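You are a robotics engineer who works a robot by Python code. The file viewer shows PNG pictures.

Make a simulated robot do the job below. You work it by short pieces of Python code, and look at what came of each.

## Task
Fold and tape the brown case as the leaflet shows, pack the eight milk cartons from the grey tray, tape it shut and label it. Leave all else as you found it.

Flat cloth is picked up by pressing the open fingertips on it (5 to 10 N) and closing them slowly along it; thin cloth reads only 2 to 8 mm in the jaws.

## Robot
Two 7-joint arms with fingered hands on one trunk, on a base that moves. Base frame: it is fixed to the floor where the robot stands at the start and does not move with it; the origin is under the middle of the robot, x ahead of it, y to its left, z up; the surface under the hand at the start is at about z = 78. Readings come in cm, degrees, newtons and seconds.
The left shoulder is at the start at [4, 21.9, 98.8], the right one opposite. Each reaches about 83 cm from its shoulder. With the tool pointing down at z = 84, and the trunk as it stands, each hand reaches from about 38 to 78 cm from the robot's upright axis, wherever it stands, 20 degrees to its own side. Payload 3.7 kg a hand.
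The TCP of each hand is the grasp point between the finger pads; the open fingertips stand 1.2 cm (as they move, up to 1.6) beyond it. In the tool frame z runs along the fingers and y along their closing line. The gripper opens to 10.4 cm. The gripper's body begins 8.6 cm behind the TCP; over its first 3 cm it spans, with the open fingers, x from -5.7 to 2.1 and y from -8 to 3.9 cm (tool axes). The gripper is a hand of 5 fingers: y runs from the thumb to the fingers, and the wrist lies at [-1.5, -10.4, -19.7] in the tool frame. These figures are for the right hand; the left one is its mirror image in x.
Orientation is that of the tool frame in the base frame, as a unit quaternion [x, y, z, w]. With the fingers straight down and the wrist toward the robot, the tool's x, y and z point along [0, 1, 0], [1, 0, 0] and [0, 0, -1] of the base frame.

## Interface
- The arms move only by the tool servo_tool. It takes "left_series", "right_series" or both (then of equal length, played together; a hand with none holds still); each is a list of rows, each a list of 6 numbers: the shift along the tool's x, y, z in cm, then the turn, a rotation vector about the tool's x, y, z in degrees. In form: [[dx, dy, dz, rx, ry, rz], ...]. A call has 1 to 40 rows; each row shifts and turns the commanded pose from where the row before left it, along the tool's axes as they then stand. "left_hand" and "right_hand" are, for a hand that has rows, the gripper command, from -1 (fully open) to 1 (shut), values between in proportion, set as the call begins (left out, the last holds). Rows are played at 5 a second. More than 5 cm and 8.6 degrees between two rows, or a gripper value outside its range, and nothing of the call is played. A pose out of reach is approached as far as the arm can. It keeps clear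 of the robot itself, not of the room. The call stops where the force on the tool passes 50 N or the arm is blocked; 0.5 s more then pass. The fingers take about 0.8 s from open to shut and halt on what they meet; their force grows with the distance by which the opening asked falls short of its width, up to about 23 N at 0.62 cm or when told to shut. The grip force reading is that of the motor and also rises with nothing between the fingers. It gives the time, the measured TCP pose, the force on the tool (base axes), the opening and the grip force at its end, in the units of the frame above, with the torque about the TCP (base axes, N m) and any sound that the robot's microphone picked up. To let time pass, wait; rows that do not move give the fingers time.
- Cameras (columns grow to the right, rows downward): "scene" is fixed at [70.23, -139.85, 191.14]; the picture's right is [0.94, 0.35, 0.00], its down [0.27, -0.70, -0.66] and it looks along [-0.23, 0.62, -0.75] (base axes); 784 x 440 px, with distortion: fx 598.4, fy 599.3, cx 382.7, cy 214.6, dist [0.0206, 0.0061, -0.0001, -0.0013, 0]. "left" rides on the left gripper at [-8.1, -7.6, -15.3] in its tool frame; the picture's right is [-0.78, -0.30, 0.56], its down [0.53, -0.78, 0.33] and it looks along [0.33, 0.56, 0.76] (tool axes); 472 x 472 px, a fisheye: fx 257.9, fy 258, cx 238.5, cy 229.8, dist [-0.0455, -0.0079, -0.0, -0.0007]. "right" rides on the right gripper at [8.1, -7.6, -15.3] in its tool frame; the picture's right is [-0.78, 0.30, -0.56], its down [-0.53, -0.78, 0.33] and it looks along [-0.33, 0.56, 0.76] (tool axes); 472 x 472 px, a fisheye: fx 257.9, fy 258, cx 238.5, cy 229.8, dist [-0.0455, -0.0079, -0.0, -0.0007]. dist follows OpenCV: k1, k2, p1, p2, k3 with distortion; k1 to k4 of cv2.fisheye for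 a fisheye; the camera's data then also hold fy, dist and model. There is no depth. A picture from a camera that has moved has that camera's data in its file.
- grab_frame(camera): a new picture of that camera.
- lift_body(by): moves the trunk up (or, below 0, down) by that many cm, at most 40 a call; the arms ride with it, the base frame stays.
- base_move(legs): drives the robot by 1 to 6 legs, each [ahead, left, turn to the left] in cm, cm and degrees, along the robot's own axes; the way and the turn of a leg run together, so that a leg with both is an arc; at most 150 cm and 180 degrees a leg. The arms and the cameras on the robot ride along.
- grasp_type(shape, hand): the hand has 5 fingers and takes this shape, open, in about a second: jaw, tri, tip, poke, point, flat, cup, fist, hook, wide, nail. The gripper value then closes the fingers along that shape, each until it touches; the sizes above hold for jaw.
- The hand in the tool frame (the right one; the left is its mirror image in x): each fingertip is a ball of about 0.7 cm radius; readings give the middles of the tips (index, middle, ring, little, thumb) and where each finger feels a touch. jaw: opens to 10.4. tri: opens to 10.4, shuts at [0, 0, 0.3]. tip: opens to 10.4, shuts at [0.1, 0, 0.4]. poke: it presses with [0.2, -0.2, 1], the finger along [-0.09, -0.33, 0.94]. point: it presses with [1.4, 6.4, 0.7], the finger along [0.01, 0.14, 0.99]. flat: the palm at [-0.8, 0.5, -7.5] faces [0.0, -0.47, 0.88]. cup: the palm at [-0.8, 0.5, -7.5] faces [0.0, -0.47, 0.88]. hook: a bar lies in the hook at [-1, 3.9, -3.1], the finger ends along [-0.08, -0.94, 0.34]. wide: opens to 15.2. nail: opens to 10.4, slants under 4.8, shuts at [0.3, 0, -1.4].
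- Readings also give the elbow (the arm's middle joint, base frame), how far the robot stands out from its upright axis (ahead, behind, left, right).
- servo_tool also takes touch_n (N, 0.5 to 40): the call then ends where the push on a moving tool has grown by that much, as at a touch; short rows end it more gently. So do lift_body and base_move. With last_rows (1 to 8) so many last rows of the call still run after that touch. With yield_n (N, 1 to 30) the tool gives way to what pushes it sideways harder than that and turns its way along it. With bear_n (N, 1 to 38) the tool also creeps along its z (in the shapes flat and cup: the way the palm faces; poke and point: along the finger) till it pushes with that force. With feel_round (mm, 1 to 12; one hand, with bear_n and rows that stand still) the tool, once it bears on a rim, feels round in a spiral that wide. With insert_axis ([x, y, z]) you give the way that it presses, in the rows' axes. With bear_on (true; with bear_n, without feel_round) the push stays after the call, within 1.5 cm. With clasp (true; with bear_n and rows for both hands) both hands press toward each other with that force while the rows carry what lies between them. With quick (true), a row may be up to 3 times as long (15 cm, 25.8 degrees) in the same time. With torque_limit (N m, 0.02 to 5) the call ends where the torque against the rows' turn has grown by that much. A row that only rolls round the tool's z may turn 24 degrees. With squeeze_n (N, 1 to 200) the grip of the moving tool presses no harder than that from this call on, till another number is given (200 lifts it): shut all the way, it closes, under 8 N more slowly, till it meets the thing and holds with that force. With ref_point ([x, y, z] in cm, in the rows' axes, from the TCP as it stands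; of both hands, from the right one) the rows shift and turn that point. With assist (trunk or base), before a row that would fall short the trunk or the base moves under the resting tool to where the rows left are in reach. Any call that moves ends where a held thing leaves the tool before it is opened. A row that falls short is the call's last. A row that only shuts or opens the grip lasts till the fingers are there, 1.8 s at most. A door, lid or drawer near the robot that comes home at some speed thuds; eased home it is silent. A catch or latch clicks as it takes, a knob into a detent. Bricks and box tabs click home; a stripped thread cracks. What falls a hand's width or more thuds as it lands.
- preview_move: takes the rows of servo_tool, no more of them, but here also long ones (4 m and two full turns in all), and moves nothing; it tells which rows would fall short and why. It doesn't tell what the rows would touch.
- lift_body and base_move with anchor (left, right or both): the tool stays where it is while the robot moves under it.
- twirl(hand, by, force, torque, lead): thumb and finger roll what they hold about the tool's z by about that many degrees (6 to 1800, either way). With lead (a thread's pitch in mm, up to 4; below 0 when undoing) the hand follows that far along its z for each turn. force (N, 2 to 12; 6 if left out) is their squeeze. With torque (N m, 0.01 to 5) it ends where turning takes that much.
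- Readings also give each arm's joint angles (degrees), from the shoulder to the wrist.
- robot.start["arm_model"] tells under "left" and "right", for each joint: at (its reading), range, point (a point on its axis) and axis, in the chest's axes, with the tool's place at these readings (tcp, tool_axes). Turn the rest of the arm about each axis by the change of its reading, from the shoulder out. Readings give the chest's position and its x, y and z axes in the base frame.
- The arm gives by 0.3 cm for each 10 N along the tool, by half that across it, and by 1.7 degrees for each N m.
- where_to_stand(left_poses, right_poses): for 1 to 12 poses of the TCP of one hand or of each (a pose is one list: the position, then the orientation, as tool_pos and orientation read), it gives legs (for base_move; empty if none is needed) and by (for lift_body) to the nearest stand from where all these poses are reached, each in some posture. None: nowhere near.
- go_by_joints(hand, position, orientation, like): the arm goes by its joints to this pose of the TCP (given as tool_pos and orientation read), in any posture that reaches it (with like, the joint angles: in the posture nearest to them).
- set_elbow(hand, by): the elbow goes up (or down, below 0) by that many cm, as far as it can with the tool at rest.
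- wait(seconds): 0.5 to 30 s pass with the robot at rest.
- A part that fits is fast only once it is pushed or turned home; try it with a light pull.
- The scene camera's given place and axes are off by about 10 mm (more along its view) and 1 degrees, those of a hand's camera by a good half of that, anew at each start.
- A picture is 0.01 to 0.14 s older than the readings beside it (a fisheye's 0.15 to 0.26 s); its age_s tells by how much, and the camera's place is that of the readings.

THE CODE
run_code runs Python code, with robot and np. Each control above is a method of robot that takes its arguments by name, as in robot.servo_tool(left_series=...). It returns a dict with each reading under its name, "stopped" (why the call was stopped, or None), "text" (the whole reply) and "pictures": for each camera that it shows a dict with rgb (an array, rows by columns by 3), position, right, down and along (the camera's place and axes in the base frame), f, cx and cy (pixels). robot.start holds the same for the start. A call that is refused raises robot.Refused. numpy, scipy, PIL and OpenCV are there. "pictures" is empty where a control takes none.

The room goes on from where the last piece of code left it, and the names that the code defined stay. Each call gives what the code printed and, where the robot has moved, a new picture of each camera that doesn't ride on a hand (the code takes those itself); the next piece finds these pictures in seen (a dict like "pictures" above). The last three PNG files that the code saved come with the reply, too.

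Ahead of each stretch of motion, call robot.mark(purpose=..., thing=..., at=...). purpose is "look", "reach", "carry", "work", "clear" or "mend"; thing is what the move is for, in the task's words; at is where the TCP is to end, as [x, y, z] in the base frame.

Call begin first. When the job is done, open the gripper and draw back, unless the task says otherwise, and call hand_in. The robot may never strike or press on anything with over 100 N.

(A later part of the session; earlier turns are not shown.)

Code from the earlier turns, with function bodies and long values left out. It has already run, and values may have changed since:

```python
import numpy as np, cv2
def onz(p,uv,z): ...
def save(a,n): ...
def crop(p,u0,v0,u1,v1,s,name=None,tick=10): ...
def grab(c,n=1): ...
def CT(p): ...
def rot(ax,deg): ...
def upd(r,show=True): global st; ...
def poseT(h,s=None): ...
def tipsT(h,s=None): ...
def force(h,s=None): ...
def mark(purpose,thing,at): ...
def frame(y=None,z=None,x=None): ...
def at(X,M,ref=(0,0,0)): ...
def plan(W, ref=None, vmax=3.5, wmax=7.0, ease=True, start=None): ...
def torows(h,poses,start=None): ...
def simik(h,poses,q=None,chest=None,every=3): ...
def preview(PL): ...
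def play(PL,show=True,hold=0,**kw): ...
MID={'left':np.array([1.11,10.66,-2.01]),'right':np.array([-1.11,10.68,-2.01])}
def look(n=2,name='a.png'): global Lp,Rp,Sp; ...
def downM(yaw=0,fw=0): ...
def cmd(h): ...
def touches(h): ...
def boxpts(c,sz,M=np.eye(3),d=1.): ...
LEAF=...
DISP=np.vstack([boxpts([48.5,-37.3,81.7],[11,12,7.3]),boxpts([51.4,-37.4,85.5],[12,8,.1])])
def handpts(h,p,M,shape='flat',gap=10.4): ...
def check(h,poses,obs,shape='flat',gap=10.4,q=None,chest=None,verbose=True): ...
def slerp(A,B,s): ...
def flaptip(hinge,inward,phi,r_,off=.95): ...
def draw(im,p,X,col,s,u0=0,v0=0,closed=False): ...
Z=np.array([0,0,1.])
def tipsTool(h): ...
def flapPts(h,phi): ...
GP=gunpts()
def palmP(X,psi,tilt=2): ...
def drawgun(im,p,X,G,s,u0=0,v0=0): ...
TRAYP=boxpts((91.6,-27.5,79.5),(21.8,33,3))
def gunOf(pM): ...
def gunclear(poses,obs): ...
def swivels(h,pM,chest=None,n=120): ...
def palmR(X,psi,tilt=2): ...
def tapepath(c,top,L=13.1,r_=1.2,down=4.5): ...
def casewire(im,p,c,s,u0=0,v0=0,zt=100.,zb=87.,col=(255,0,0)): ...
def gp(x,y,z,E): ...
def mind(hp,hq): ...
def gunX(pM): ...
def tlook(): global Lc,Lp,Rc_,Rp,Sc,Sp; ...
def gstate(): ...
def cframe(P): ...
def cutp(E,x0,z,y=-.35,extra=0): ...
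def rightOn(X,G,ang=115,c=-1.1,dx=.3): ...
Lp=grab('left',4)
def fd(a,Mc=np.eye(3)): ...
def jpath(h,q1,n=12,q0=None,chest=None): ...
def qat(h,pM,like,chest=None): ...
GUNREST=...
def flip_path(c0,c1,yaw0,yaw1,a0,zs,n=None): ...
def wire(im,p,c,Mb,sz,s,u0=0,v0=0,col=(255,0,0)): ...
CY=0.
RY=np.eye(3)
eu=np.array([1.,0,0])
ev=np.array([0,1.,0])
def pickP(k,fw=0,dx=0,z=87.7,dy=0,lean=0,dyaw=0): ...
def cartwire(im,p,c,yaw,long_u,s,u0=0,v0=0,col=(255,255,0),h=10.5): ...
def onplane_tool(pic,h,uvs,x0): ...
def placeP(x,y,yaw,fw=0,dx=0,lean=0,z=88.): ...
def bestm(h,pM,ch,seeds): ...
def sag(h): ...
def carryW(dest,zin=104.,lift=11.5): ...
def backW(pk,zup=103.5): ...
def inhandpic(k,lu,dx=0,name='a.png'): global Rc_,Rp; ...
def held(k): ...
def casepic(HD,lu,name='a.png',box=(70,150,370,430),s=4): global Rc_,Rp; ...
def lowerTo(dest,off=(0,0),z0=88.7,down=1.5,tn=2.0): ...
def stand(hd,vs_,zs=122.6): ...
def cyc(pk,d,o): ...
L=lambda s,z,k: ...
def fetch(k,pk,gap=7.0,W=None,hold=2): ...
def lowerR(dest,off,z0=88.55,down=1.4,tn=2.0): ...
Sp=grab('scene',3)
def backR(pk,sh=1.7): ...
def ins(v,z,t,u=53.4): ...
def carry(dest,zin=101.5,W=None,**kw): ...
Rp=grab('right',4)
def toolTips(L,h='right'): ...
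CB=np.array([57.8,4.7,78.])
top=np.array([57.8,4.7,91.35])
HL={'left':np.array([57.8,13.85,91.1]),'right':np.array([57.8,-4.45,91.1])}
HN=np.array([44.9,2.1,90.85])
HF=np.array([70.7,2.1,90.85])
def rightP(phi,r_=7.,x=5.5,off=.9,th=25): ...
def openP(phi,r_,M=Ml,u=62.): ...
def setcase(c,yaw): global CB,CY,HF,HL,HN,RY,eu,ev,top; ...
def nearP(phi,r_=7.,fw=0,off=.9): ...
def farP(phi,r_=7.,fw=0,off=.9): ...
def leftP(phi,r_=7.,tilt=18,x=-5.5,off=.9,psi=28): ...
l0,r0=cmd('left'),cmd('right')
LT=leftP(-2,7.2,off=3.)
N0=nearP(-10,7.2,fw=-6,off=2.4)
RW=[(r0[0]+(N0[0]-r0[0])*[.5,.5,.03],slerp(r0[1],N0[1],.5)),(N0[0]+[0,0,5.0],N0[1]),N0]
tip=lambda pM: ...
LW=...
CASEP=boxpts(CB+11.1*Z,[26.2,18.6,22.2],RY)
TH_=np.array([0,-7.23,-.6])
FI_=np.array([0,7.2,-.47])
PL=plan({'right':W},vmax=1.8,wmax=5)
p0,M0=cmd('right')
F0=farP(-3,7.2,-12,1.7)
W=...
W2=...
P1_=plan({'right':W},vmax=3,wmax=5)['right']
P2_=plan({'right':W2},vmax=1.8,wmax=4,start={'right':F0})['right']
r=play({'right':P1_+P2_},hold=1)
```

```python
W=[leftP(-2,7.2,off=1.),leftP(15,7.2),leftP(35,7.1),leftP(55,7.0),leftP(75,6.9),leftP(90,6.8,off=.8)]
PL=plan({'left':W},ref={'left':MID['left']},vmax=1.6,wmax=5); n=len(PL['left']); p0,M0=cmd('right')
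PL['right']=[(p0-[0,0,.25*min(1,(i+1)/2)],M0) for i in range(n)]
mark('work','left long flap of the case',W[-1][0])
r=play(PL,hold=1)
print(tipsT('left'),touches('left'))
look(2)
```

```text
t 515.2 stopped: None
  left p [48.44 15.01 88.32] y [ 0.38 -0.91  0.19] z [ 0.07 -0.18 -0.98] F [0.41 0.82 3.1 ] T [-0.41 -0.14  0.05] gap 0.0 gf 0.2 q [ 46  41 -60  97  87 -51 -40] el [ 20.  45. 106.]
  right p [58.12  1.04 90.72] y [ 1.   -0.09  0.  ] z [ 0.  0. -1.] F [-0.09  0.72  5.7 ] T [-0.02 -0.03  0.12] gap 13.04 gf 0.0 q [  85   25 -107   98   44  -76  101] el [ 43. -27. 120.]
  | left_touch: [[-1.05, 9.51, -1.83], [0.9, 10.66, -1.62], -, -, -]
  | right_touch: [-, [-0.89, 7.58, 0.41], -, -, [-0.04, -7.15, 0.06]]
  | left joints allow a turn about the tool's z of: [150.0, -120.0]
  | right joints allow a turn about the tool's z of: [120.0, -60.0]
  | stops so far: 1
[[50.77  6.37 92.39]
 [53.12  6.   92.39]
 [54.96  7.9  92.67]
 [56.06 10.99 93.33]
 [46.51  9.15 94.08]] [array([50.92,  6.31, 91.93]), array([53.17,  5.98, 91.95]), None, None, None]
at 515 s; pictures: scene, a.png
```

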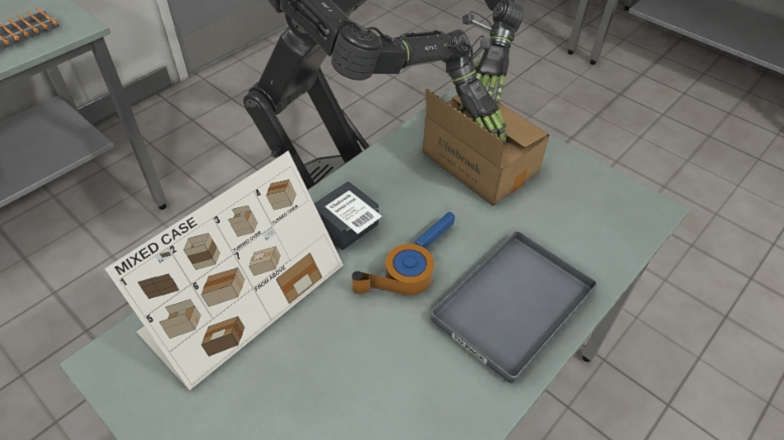

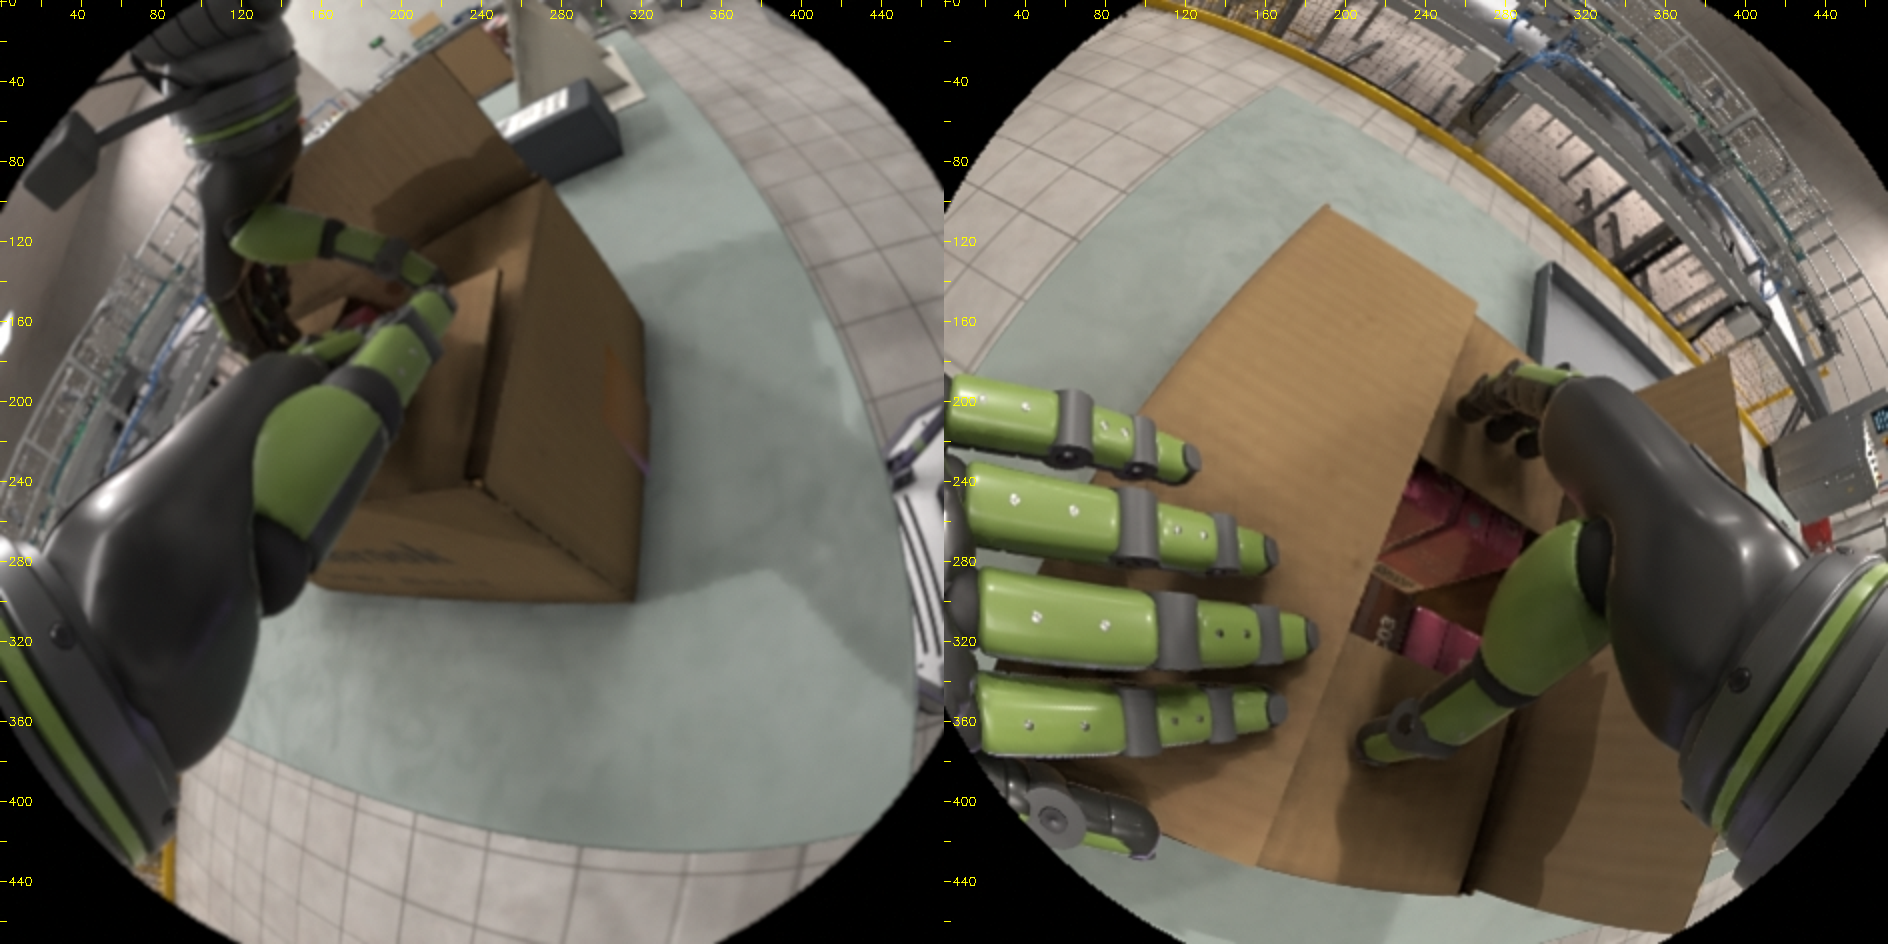

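```python
TR4=np.array([[.6,2.7,.4],[-1.1,2.7,.4],[-2.75,2.8,0],[-4.25,2.7,-1.4],[0,-2.7,.3]])
def rightP(phi,r_=7.,x=5.5,off=.9,th=22):
    M=RY@rot([1,0,0],th)@downM(0); t=np.radians(phi); n=-np.cos(t)*ev+np.sin(t)*Z
    p,M=at(flaptip(HL['right']+x*eu,ev,phi,r_,0),M,(0,0,.4)); d=((p+TR4@M.T-HL['right'])@n).min()
    return p+(off-d)*n,M
pl,Ml=cmd('left'); p0,M0=cmd('right')
mark('reach','right long flap of the case',rightP(-10,7.2,off=2)[0])
r=play({'left':[(pl-[0,0,d],Ml) for d in(.45,.9,.95,.95)],'right':[(p0+[0,0,d],M0) for d in(0,.3,1.6,4.)]})
R0=rightP(-10,7.2,off=2.0); p0,M0=cmd('right')
if force('left')[2]>4 and not r['stopped']:
    W=[(p0+[.8,-.3,4.5],slerp(M0,R0[1],.2)),(p0+(R0[0]-p0)*[.6,.5,0]+[0,0,8.2],slerp(M0,R0[1],.6)),(R0[0]+[0,-.6,4.3],R0[1]),(R0[0]+[0,-.5,2],R0[1]),R0]
    W2=[rightP(0,7.2),rightP(25,7.2,th=20),rightP(50,7.1,th=16),rightP(72,7.,th=10),rightP(90,6.9,th=5,off=.7)]
    P1_=plan({'right':W},vmax=3,wmax=5)['right']; P2_=plan({'right':W2},vmax=1.8,wmax=4,start={'right':R0})['right']
    check('right',P1_,{'flap':flapPts('right',-10)},shape='jaw',gap=4)
    mark('work','right long flap of the case',W2[-1][0])
    r=play({'right':P1_+P2_},hold=1,right_hand=1-2*4/15.2)
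    print(touches('right'),touches('left'))
look(2)
```

```text
t 516.6 stopped: None
  left p [48.6  14.79 87.49] y [ 0.37 -0.91  0.2 ] z [ 0.08 -0.18 -0.98] F [-1.93  1.25  6.5 ] T [-0.58 -0.42 -0.12] gap 0.0 gf 0.0 q [ 45  40 -60  96  87 -50 -42] el [ 20.  45. 106.]
  right p [57.92  1.01 94.47] y [ 1.  -0.1 -0. ] z [-0. -0. -1.] F [-0.69  0.36  0.7 ] T [0.01 0.   0.02] gap 12.99 gf 0.1 q [  89   26 -104  100   48  -79   99] el [ 43. -27. 122.]
  | left_touch: [[-1.15, 9.44, -1.9], [1.07, 10.73, -1.59], [3.3, 9.59, -1.78], -, -]
  | left joints allow a turn about the tool's z of: [150.0, -130.0]
  | right joints allow a turn about the tool's z of: [130.0, -60.0]
  | stops so far: 1
right n 9 ik err 0.0 margin 37 q [ 86  55 -98 105  51 -50  88] el [ 35. -42. 121.] {'hand-flap': (1.2, 4)}
t 521.1 stopped: None
  left p [48.51 14.61 87.49] y [ 0.37 -0.91  0.2 ] z [ 0.08 -0.19 -0.98] F [-0.39 -1.14  6.2 ] T [-0.57 -0.35 -0.1 ] gap 0.0 gf 0.1 q [ 46  41 -61  96  88 -50 -42] el [ 20.  45. 106.]
  right p [63.81  0.62 92.61] y [ 1.  -0.1  0. ] z [ 0.01  0.08 -1.  ] F [ 0.16 -0.91  4.8 ] T [-0.05 -0.1  -0.01] gap 3.95 gf 0.1 q [  86   26 -103   88   47  -67   93] el [ 43. -28. 120.]
  | left_touch: [-, [1.1, 10.53, -1.59], -, -, -]
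  | right_touch: [-, [-1.53, 2.44, 1.09], -, -, [-0.59, -3.04, 1.16]]
  | right joints allow a turn about the tool's z of: [90.0, -50.0]
  | stops so far: 1
[None, array([66.1 , -1.04, 91.4 ]), None, None, array([60.74,  0.44, 91.39])] [None, array([53.3 ,  5.78, 91.19]), None, None, None]
at 521 s; pictures: scene, a.png
```

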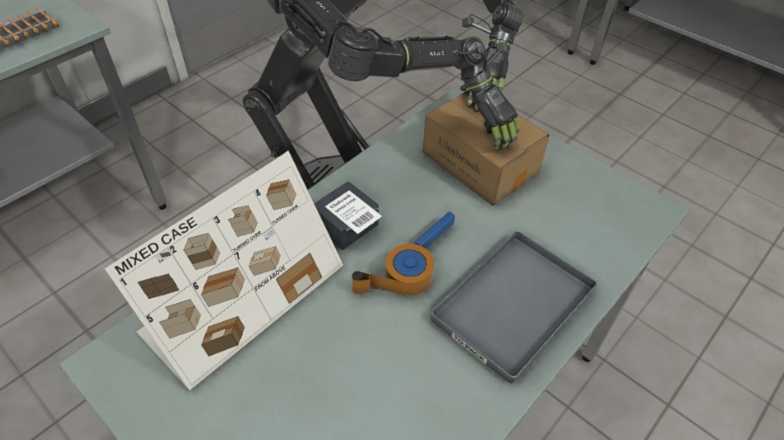

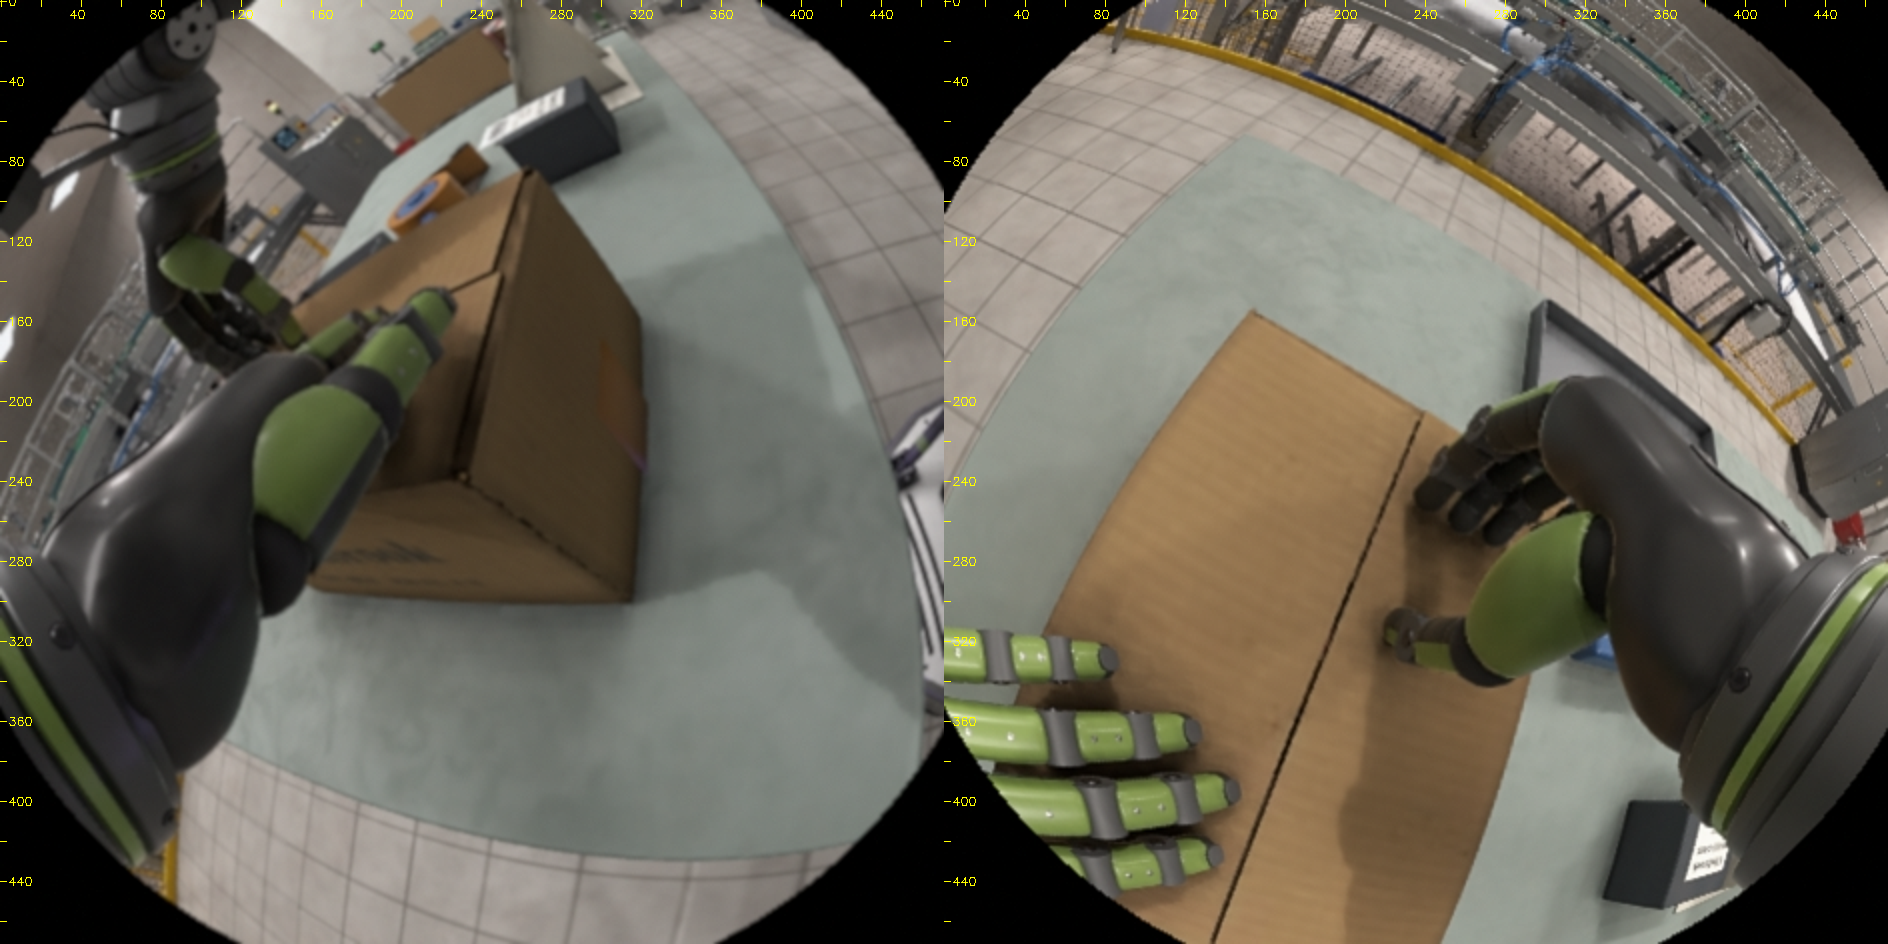

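```python
def LH(x,y,z,tilt,psi=26): return palmP(CB+x*eu+y*ev+(z-78)*Z,psi,tilt)
W=[LH(-5.5,2.1,91.4,16,28),LH(-5.5,.6,91.65,11,27),LH(-5.5,-1.6,91.65,7),LH(-5.5,-4.3,91.55,4),LH(-5.5,-4.5,91.0,3)]
PL=plan({'left':W},ref={'left':MID['left']},vmax=1.5,wmax=3); n=len(PL['left']); p0,M0=cmd('right')
PL['right']=[(p0-[0,0,.45*min(1,(i+1)/2)],M0) for i in range(n)]
mark('work','long flaps of the case',W[-1][0])
r=play(PL); print(touches('left'))
r=upd(robot.servo_tool(left_series=[[0.]*6]*6,bear_n=12,bear_on=True)); print(touches('left'))
look(3); Sc,Rc_,Lc=CT(Sp),CT(Rp),CT(Lp)
```

```text
t 523.4 stopped: None
  left p [48.77  7.28 85.25] y [ 0.32 -0.84  0.45] z [ 0.16 -0.42 -0.89] F [1.06 3.16 8.2 ] T [-0.63 -0.17  0.22] gap 0.0 gf 0.1 q [ 36  32 -57  90  96 -40 -58] el [ 19.  41. 101.]
  right p [63.99  0.8  92.33] y [ 0.99 -0.1   0.01] z [ 0.02  0.08 -1.  ] F [-1.16 -1.89 10.2 ] T [-0.22 -0.13 -0.08] gap 4.04 gf 0.0 q [  85   26 -103   88   47  -67   93] el [ 43. -28. 120.]
  | left_touch: [[-1.2, 9.39, -2.02], [0.95, 10.35, -1.53], [3.28, 9.47, -1.91], [5.47, 7.31, -3.07], [-3.29, 3.35, -5.1]]
  | right_touch: [-, [-1.5, 2.38, 1.05], -, -, [-0.62, -2.89, 1.07]]
  | left joints allow a turn about the tool's z of: [150.0, -120.0]
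  | right joints allow a turn about the tool's z of: [90.0, -50.0]
  | stops so far: 1
[array([50.32, -0.14, 91.26]), array([52.71, -0.39, 91.25]), array([54.55,  1.34, 91.19]), array([55.73,  4.4 , 91.26]), array([45.96,  5.46, 91.32])]
t 525.1 stopped: None
  left p [48.65  7.17 85.1 ] y [ 0.32 -0.83  0.45] z [ 0.16 -0.42 -0.89] F [ 0.66  1.79 11.4 ] T [-0.69 -0.09  0.03] gap 9.59 gf 0.1 q [ 36  32 -56  89  97 -40 -59] el [ 19.  40. 100.]
  right p [63.95  0.8  92.44] y [ 0.99 -0.1   0.02] z [ 0.02  0.08 -1.  ] F [-2.83 -2.05 11.5 ] T [-0.21 -0.24 -0.11] gap 3.92 gf 0.0 q [  85   26 -103   88   47  -67   93] el [ 43. -28. 120.]
  | left_mean force: [1.32, 2.38, 10.57]
  | left_still pressing with: 12
  | left_touch: [[-1.14, 9.48, -2.09], [1.16, 10.49, -1.54], [3.28, 9.65, -2.01], -, [-3.31, 3.2, -5.29]]
  | right_mean force: [-2.97, -1.0, 10.78]
  | right_touch: [-, [-1.43, 2.42, 1.14], -, -, -]
  | left joints allow a turn about the tool's z of: [150.0, -120.0]
  | stops so far: 1
[array([50.26, -0.24, 91.26]), array([52.82, -0.5 , 91.23]), array([54.46,  1.15, 91.26]), None, array([45.73,  5.58, 91.27])]
at 525 s; pictures: scene, a.png
```

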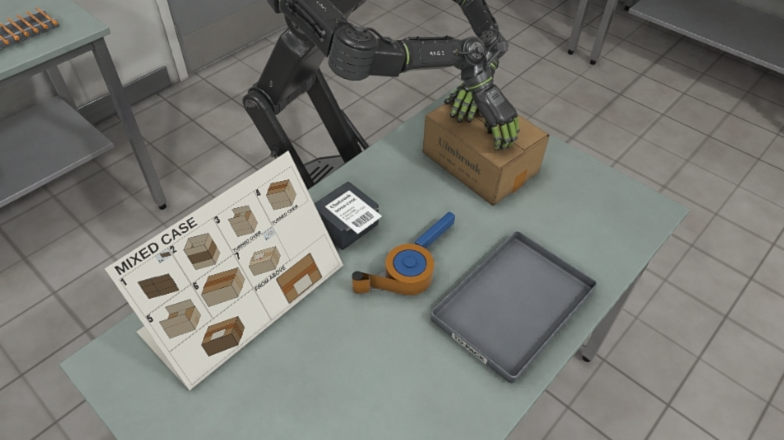

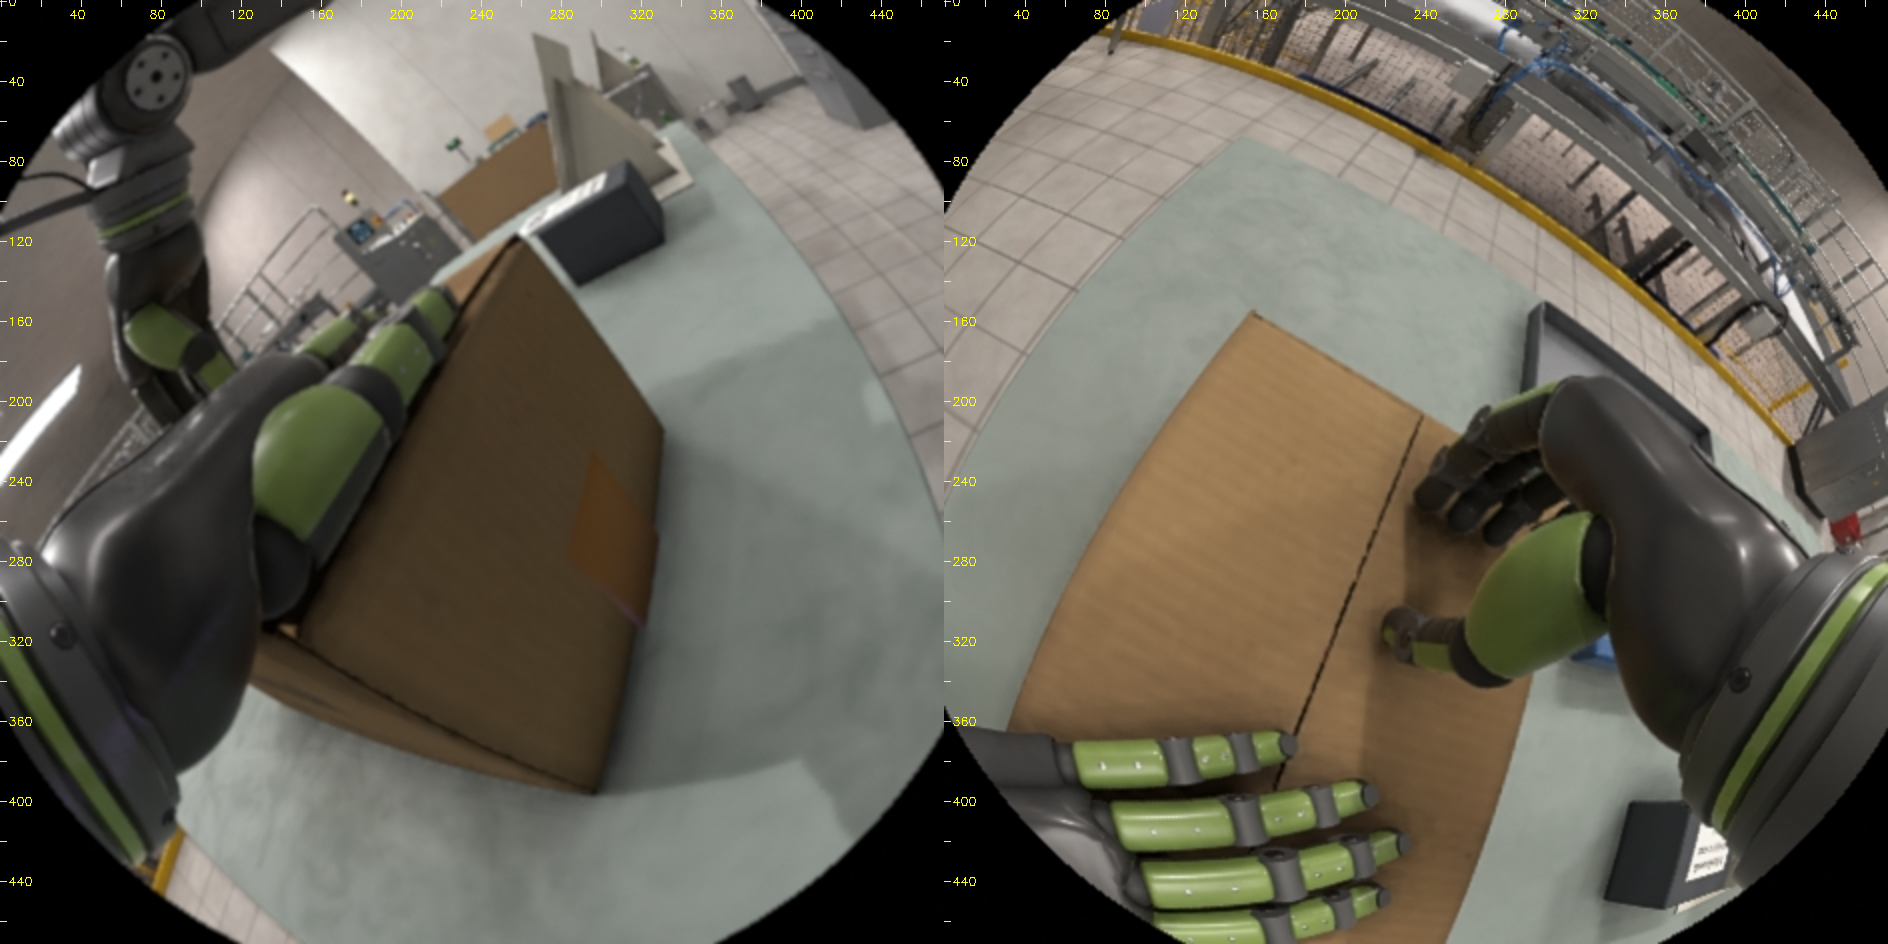

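```python
SM=onz(Rc_,[(239,208),(222,245),(205,292),(178,365)],91.25); print(SM,onz(Rc_,[(155,155),(200,183),(252,215)],91.25))
print(onz(Lc,[(298,397),(332,215)],78))
Xq,Gq=GUNREST[0].copy(),frame(x=[0,1,0],z=[0,0,-1]); Xq[2]=81.1
GR=rightOn(Xq,Gq,115,-.7); print(GR[0])
p0,M0=cmd('right')
W=[(p0+[0,0,1.5],M0),(p0+[.5,-2,4.5],slerp(M0,GR[1],.1)),(np.array([66.5,-16,97.5]),slerp(M0,GR[1],.5)),(np.array([69,-31,93.5]),slerp(M0,GR[1],.9)),(GR[0]+[0,0,7.5],GR[1])]
PL=plan({'right':W},vmax=4,wmax=6)['right']
check('right',PL,{'leaf':LEAF,'disp':DISP},shape='wide',gap=14)
mark('reach','tape gun',GR[0])
play({'right':PL[:3]},show=False)
play({'right':PL[3:]},right_hand=-.85)
look(3); Sc,Rc_,Lc=CT(Sp),CT(Rp),CT(Lp)
b=crop(Rp,0,200,340,472,4,tick=20); drawgun(b,Rc_,Xq,Gq,4,0,200); save(b,'b.png'); print(touches('left'))
```

```text
[[71.11  1.99 91.25]
 [66.79  2.64 91.25]
 [62.46  2.98 91.25]
 [56.52  3.53 91.25]] [[72.23 11.1  91.25]
 [71.64  6.23 91.25]
 [71.08  0.54 91.25]]
[[46.24 13.93 78.  ]
 [44.7  -4.68 78.  ]]
[ 69.65 -37.77  81.8 ]
right n 13 ik err 0.0 margin 41 q [  83   59 -106   72   57  -47   68] el [ 34. -43. 120.] {'hand-disp': (5.6, 12)}
t 528.7 stopped: None
  left p [48.78  7.04 85.14] y [ 0.31 -0.83  0.45] z [ 0.16 -0.42 -0.89] F [-1.58  1.18 12.3 ] T [-0.74 -0.23  0.11] gap 9.59 gf 0.0 q [ 35  32 -56  90  97 -40 -60] el [ 19.  40. 101.]
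  right p [ 69.42 -38.04  89.26] y [ 0.91 -0.42 -0.  ] z [ 0.  0. -1.] F [1.05 0.33 0.2 ] T [0.   0.   0.05] gap 14.1 gf 0.2 q [  82   60 -104   73   55  -48   68] el [ 33. -44. 120.]
  | left_still pressing with: 12
  | left_touch: [[-1.15, 9.39, -1.94], [1.09, 10.47, -1.47], [3.25, 9.52, -1.9], -, [-2.31, 2.31, -6.53]]
  | right joints allow a turn about the tool's z of: [80.0, -30.0]
  | stops so far: 1
[array([50.34, -0.37, 91.13]), array([52.85, -0.69, 91.2 ]), array([54.51,  1.05, 91.15]), None, array([46.31,  7.08, 92.01])]
at 529 s; pictures: scene, a.png, b.png
```

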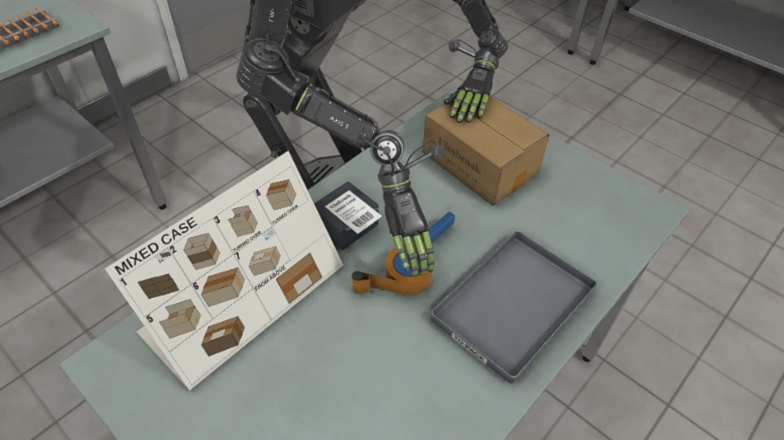

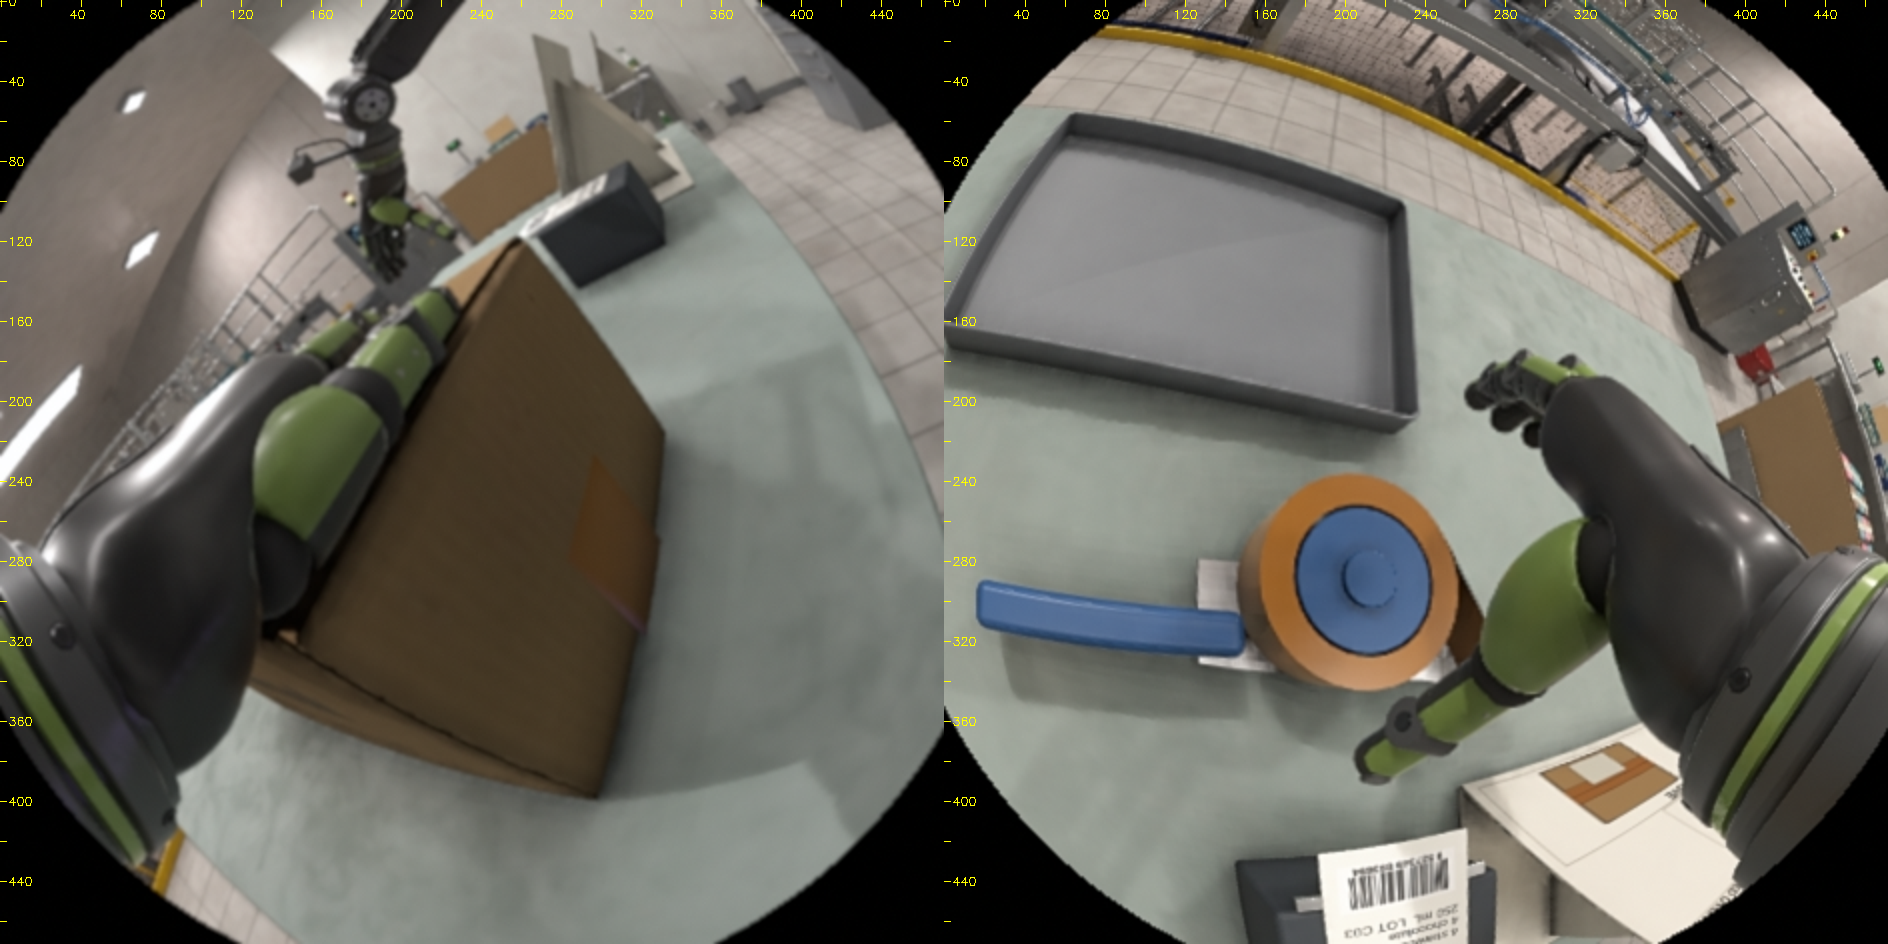

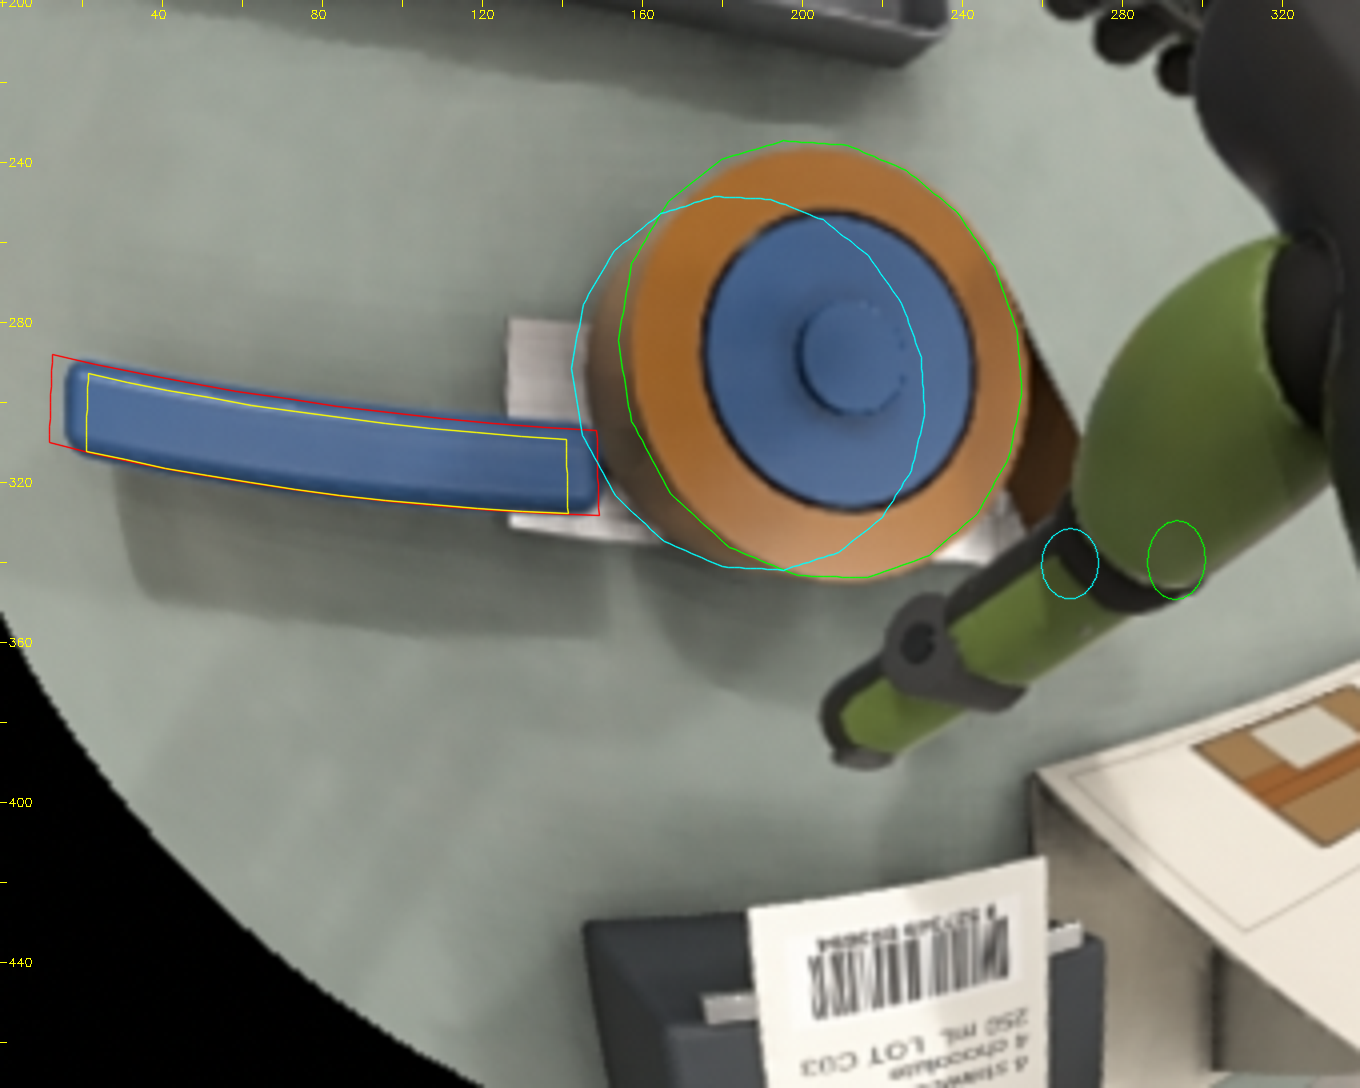

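```python
R_label1=Rc_; Rp_label1=Rp
Xq=Xq+[-.05,-.25,0]; GR=rightOn(Xq,Gq,115,-.7)
r=play(plan({'right':[(GR[0]+[.1,.1,3.5],GR[1]),(GR[0]+[.1,.1,0],GR[1])]},vmax=2.2),show=False)
print(poseT('right')[0],force('right'),r['stopped'])
if not r['stopped'] and np.linalg.norm(force('right'))<3:
    upd(robot.servo_tool(right_series=[[0.]*6]*2,right_hand=1,squeeze_n=200))
    p_,M_=poseT('right'); GOFF=(Gq.T@(p_-Xq),Gq.T@M_); print(GOFF[0])
    Rp=grab('right',3); Rc_=CT(Rp); b=crop(Rp,0,180,340,420,4,tick=20); drawgun(b,Rc_,Xq,Gq,4,0,180); save(b,'b.png')
setcase(np.array([58.3,3.35]),-5.5); top=CB+13.25*Z
T0=gp(16.8,0,-5,83); print(T0[0]); swivels('right',T0,n=50)
```

```text
[ 69.67 -37.97  81.95] [-0.57 -0.45 -0.4 ] None
t 533.4 stopped: None
  left p [48.66  7.05 85.15] y [ 0.31 -0.83  0.45] z [ 0.16 -0.42 -0.89] F [ 0.28  0.12 11.4 ] T [-0.8  -0.3   0.15] gap 9.56 gf 0.0 q [ 36  32 -56  90  97 -40 -60] el [ 19.  41. 101.]
  right p [ 69.65 -37.89  81.88] y [ 0.91 -0.42  0.  ] z [ 0.  0. -1.] F [-2.32  0.11  2.2 ] T [ 0.01 -0.01  0.  ] gap 9.56 gf 23.0 q [  74   54 -107   64   52  -39   74] el [ 35. -41. 117.]
  | left_mean force: [0.48, 1.33, 11.86]
  | left_still pressing with: 12
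  | left_touch: [[-1.25, 9.36, -1.99], [1.03, 10.37, -1.51], [3.36, 9.47, -1.93], -, [-3.32, 3.23, -5.22]]
  | right_mean force: [-0.38, 0.16, 0.81]
  | right_touch: [[0.61, 5.42, -1.35], [-1.09, 5.27, 0.46], [-2.45, 4.91, -0.09], -, [0.05, -5.26, -1.42]]
  | right joints allow a turn about the tool's z of: [60.0, -20.0]
  | stops so far: 1
[10.88  6.02 -0.78]
[79.58  0.52 97.78]
[  74   18 -119   28 -130  -35  -23] [ 42. -24. 113.] 26
[  71   19 -105   28 -147  -33  -18] [ 42. -24. 112.] 17
[ 71  -6 109  28  -7 -60  -9] [ 41. -14. 112.] 17
[ 61  -6  65  28  30 -58   3] [ 40. -15. 108.] 17
[ 56  14 -33  28 122 -37  10] [ 39. -23. 107.] 26
[ 57  -2  40  28  51 -54   9] [ 39. -16. 107.] 21
[ 54  10 -13  28 100 -41  13] [ 39. -21. 106.] 26
[ 54   2  18  28  70 -49  12] [ 39. -18. 106.] 25
[  55    0   27   28 -118   51 -169] [ 39. -17. 106.] 3
[  54    9  -10   28  -82   42 -167] [ 39. -21. 106.] 5
[  54    4   11   28 -103   47 -167] [ 39. -19. 106.] 5
at 533 s; pictures: scene, b.png
```

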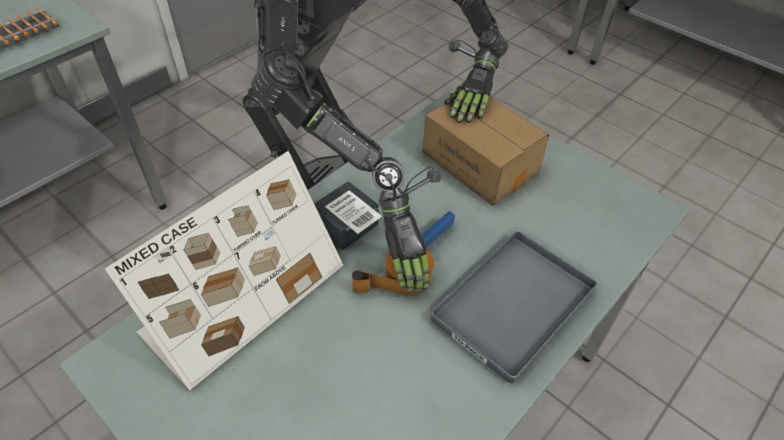

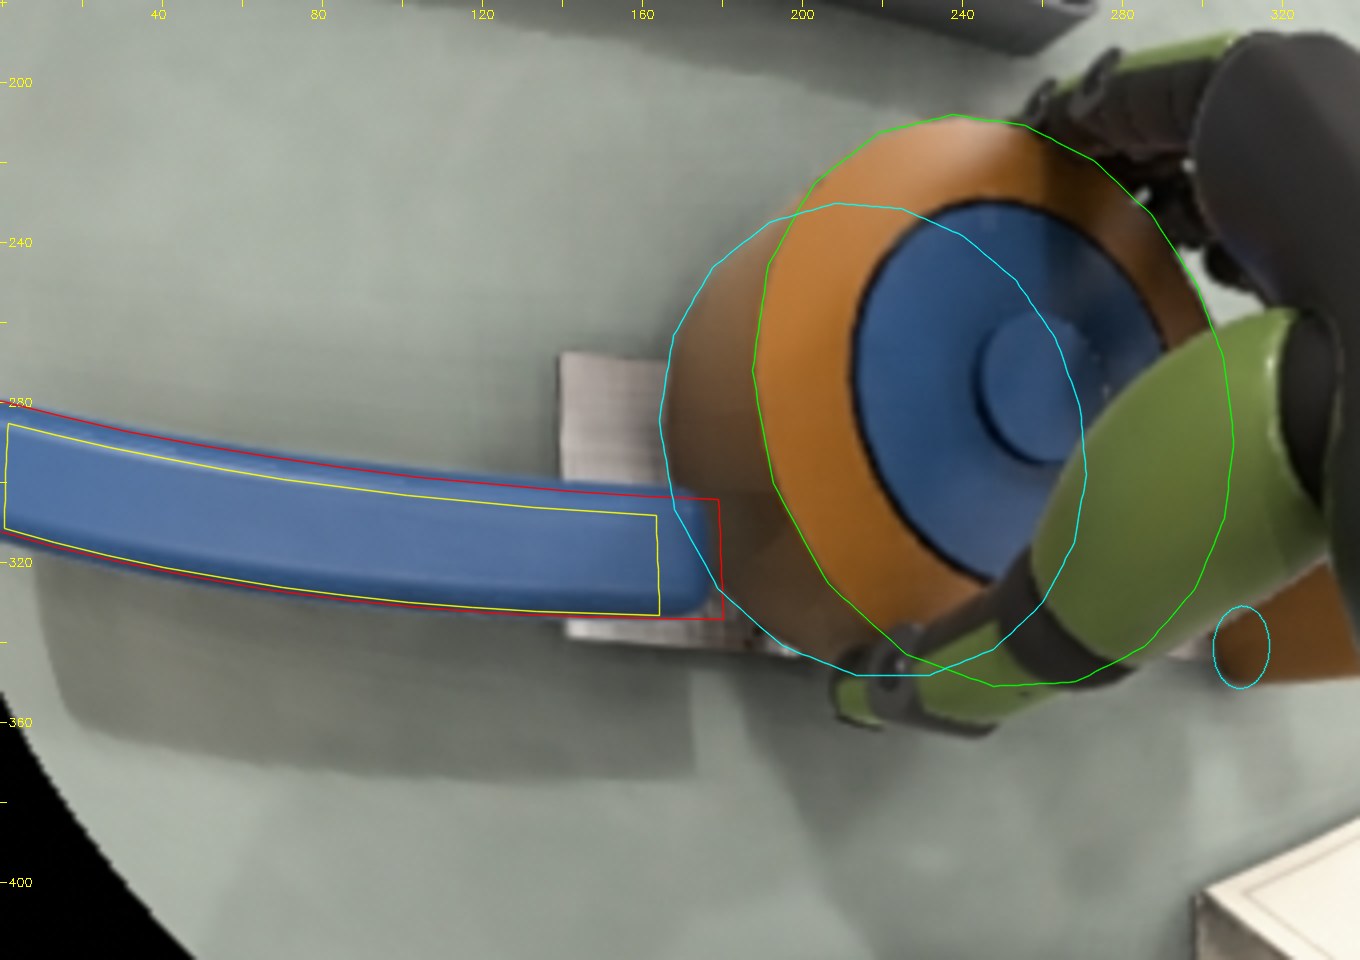

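```python
CASEP=boxpts(CB+6.65*Z,[26.3,18.6,13.3],RY)
lh=handpts('left',*poseT('left'),'flat'); LHP=np.vstack([x+r_*np.array(d) for x,r_ in zip(*lh) for d in[(1,0,0),(0,0,1),(0,-1,0),(-1,0,0),(0,1,0)]])
T0=gp(16.3,0,-5,83); p0,M0=cmd('right')
W=[(p0+[0,0,2.5],M0),(p0+[1,1.5,9],slerp(M0,T0[1],.1)),(np.array([73.5,-28,98.]),slerp(M0,T0[1],.42)),(np.array([77.5,-15,100.5]),slerp(M0,T0[1],.78)),(T0[0]+[.5,-4,1],slerp(M0,T0[1],.97)),T0]
PLa=plan({'right':W},vmax=3.5,wmax=5.5)['right']
OB3={'leaf':LEAF,'disp':DISP,'case':CASEP,'tray':TRAYP,'left':LHP}
q=check('right',PLa,OB3,shape='wide',gap=10); print(gunclear(PLa,OB3),min((gunOf(x)[0]+GP@gunOf(x)[1].T)[:,2].min() for x in PLa[3:]))
ROLLW=[gp(14.0,0,-5,83),gp(14,0,-2.5,82),gp(13.95,0,-.6,81),gp(13.05,0,.9,80),gp(8,0,1,74),gp(1,0,1,66)]
ROLL2=[gp(-6,0,1,54),gp(-12.5,0,1,42),gp(-13.9,0,0,39),gp(-13.9,0,-3,36),gp(-13.9,0,-6.2,34),gp(-14.5,0,-6.2,56)]
q=check('right',ROLLW,OB3,shape='wide',gap=10,q=q); print(gunclear(ROLLW,{'left':LHP}))
simik('right',ROLL2,q,every=1); check('right',ROLL2,{'leaf':LEAF,'disp':DISP,'case':CASEP},shape='wide',gap=10,q=q)
print(len(PLa)); preview({'right':PLa+ROLLW+ROLL2})
```

```text
right n 21 ik err 0.0 margin 21 q [ 57  19 -52  32 143 -31   7] el [ 39. -25. 107.] {'hand-case': (4.7, 20), 'hand-tray': (5.2, 0), 'hand-table': (4.3, 0)}
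{'leaf': (6.3, 0), 'disp': (6.9, 0), 'case': (2.0, 20), 'tray': (5.6, 0), 'left': (17.9, 20)} 85.06598925575271
right n 6 ik err 0.0 margin 22 q [ 40  47 -60 103 131  10  17] el [ 31. -40. 106.] {'hand-case': (3.5, 0)}
{'left': (2.2, 5)}
right 0 [ 22  48 -53 118 113  18  13] err 0.0 el [ 25. -41. 102.] wr [ 39. -15. 101.]
right 1 [  8  47 -52 126  86  24  16] err 0.0 el [ 20. -42. 100.] wr [ 31. -15.  98.]
right 2 [  6  47 -55 125  77  28  19] err 0.0 el [ 19. -42. 100.] wr [ 29. -14.  97.]
right 3 [  7  46 -60 118  65  34  28] err 0.0 el [ 19. -41. 100.] wr [ 29. -14.  93.]
right 4 [  8  44 -65 111  57  40  33] err 0.0 el [ 19. -40.  99.] wr [ 29. -14.  89.]
right 5 [  5  44 -53 118  87  22  25] err 0.0 el [ 18. -41.  99.] wr [ 31. -15.  94.]
right n 6 ik err 0.0 margin 18 q [  5  44 -53 118  87  22  25] el [ 18. -41.  99.] {'hand-case': (0.7, 5)}
21
every row is in reach
right fingertips at the last pose, as now bent (base frame): [[46.3, -15.5, 99.0], [46.3, -15.2, 97.3], [46.1, -15.5, 95.6], [45.4, -17.0, 94.0], [36.0, -10.0, 96.5]]
at 533 s; pictures: scene
```

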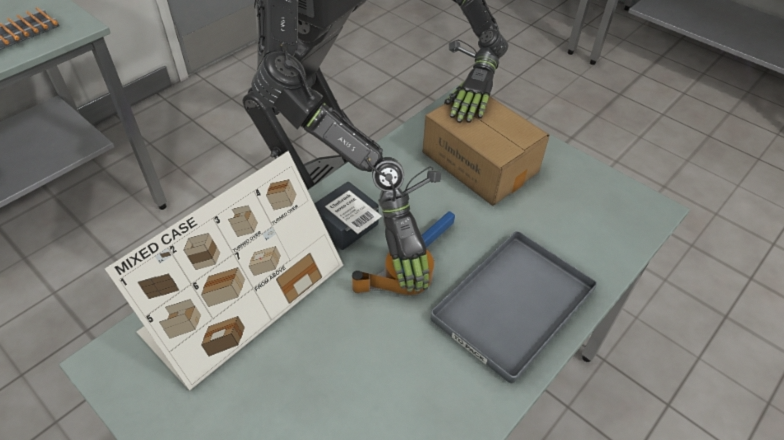

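```python
mark('carry','tape gun',T0[0])
play({'right':PLa})
look(5); Sc,Rc_,Lc=CT(Sp),CT(Rp),CT(Lp)
Xn,Gn=gunOf(poseT('right')); print(Xn,(Xn-top)@RY)
a=crop(Sp,440,60,620,230,5); drawgun(a,Sc,Xn,Gn,5,440,60); wire(a,Sc,CB+6.62*Z,RY,(26.2,18.5,13.25),5,440,60)
b=crop(Rp,120,189,440,472,3); drawgun(b,Rc_,Xn,Gn,3,120,189); wire(b,Rc_,CB+6.62*Z,RY,(26.2,18.5,13.25),3,120,189); draw(b,Rc_,[top-13*eu,top+13.1*eu,top+13.1*eu-8*Z],(255,0,255),3,120,189)
save(np.hstack([a[:849],b]),'b.png')
```

```text
t 538.3 stopped: None
  left p [48.8   6.99 85.12] y [ 0.31 -0.83  0.46] z [ 0.16 -0.43 -0.89] F [ 0.6 -0.4 12.3] T [-0.7  -0.23  0.  ] gap 0.03 gf 0.0 q [ 36  32 -56  90  97 -40 -59] el [ 19.  40. 101.]
  right p [79.22  0.75 97.79] y [ 0.95 -0.09 -0.31] z [0.1 1.  0. ] F [-0.05 -0.13 -4.4 ] T [-0.07 -0.05  0.02] gap 9.9 gf 23.1 q [ 57  18 -50  34 139 -31   9] el [ 39. -25. 107.]
  | left_still pressing with: 12
  | left_touch: [[-1.15, 9.44, -1.99], [1.1, 10.36, -1.5], [3.24, 9.45, -1.86], -, [-2.12, 0.68, -6.57]]
  | right_touch: [[0.73, 5.61, -1.1], [-1.14, 5.63, 0.44], [-2.65, 5.04, 0.09], -, [-0.01, -4.89, -1.34]]
  | right joints allow a turn about the tool's z of: [40.0, -10.0]
  | stops so far: 1
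[74.64  1.96 86.26] [16.4   0.18 -4.99]
at 538 s; pictures: scene, a.png, b.png
```

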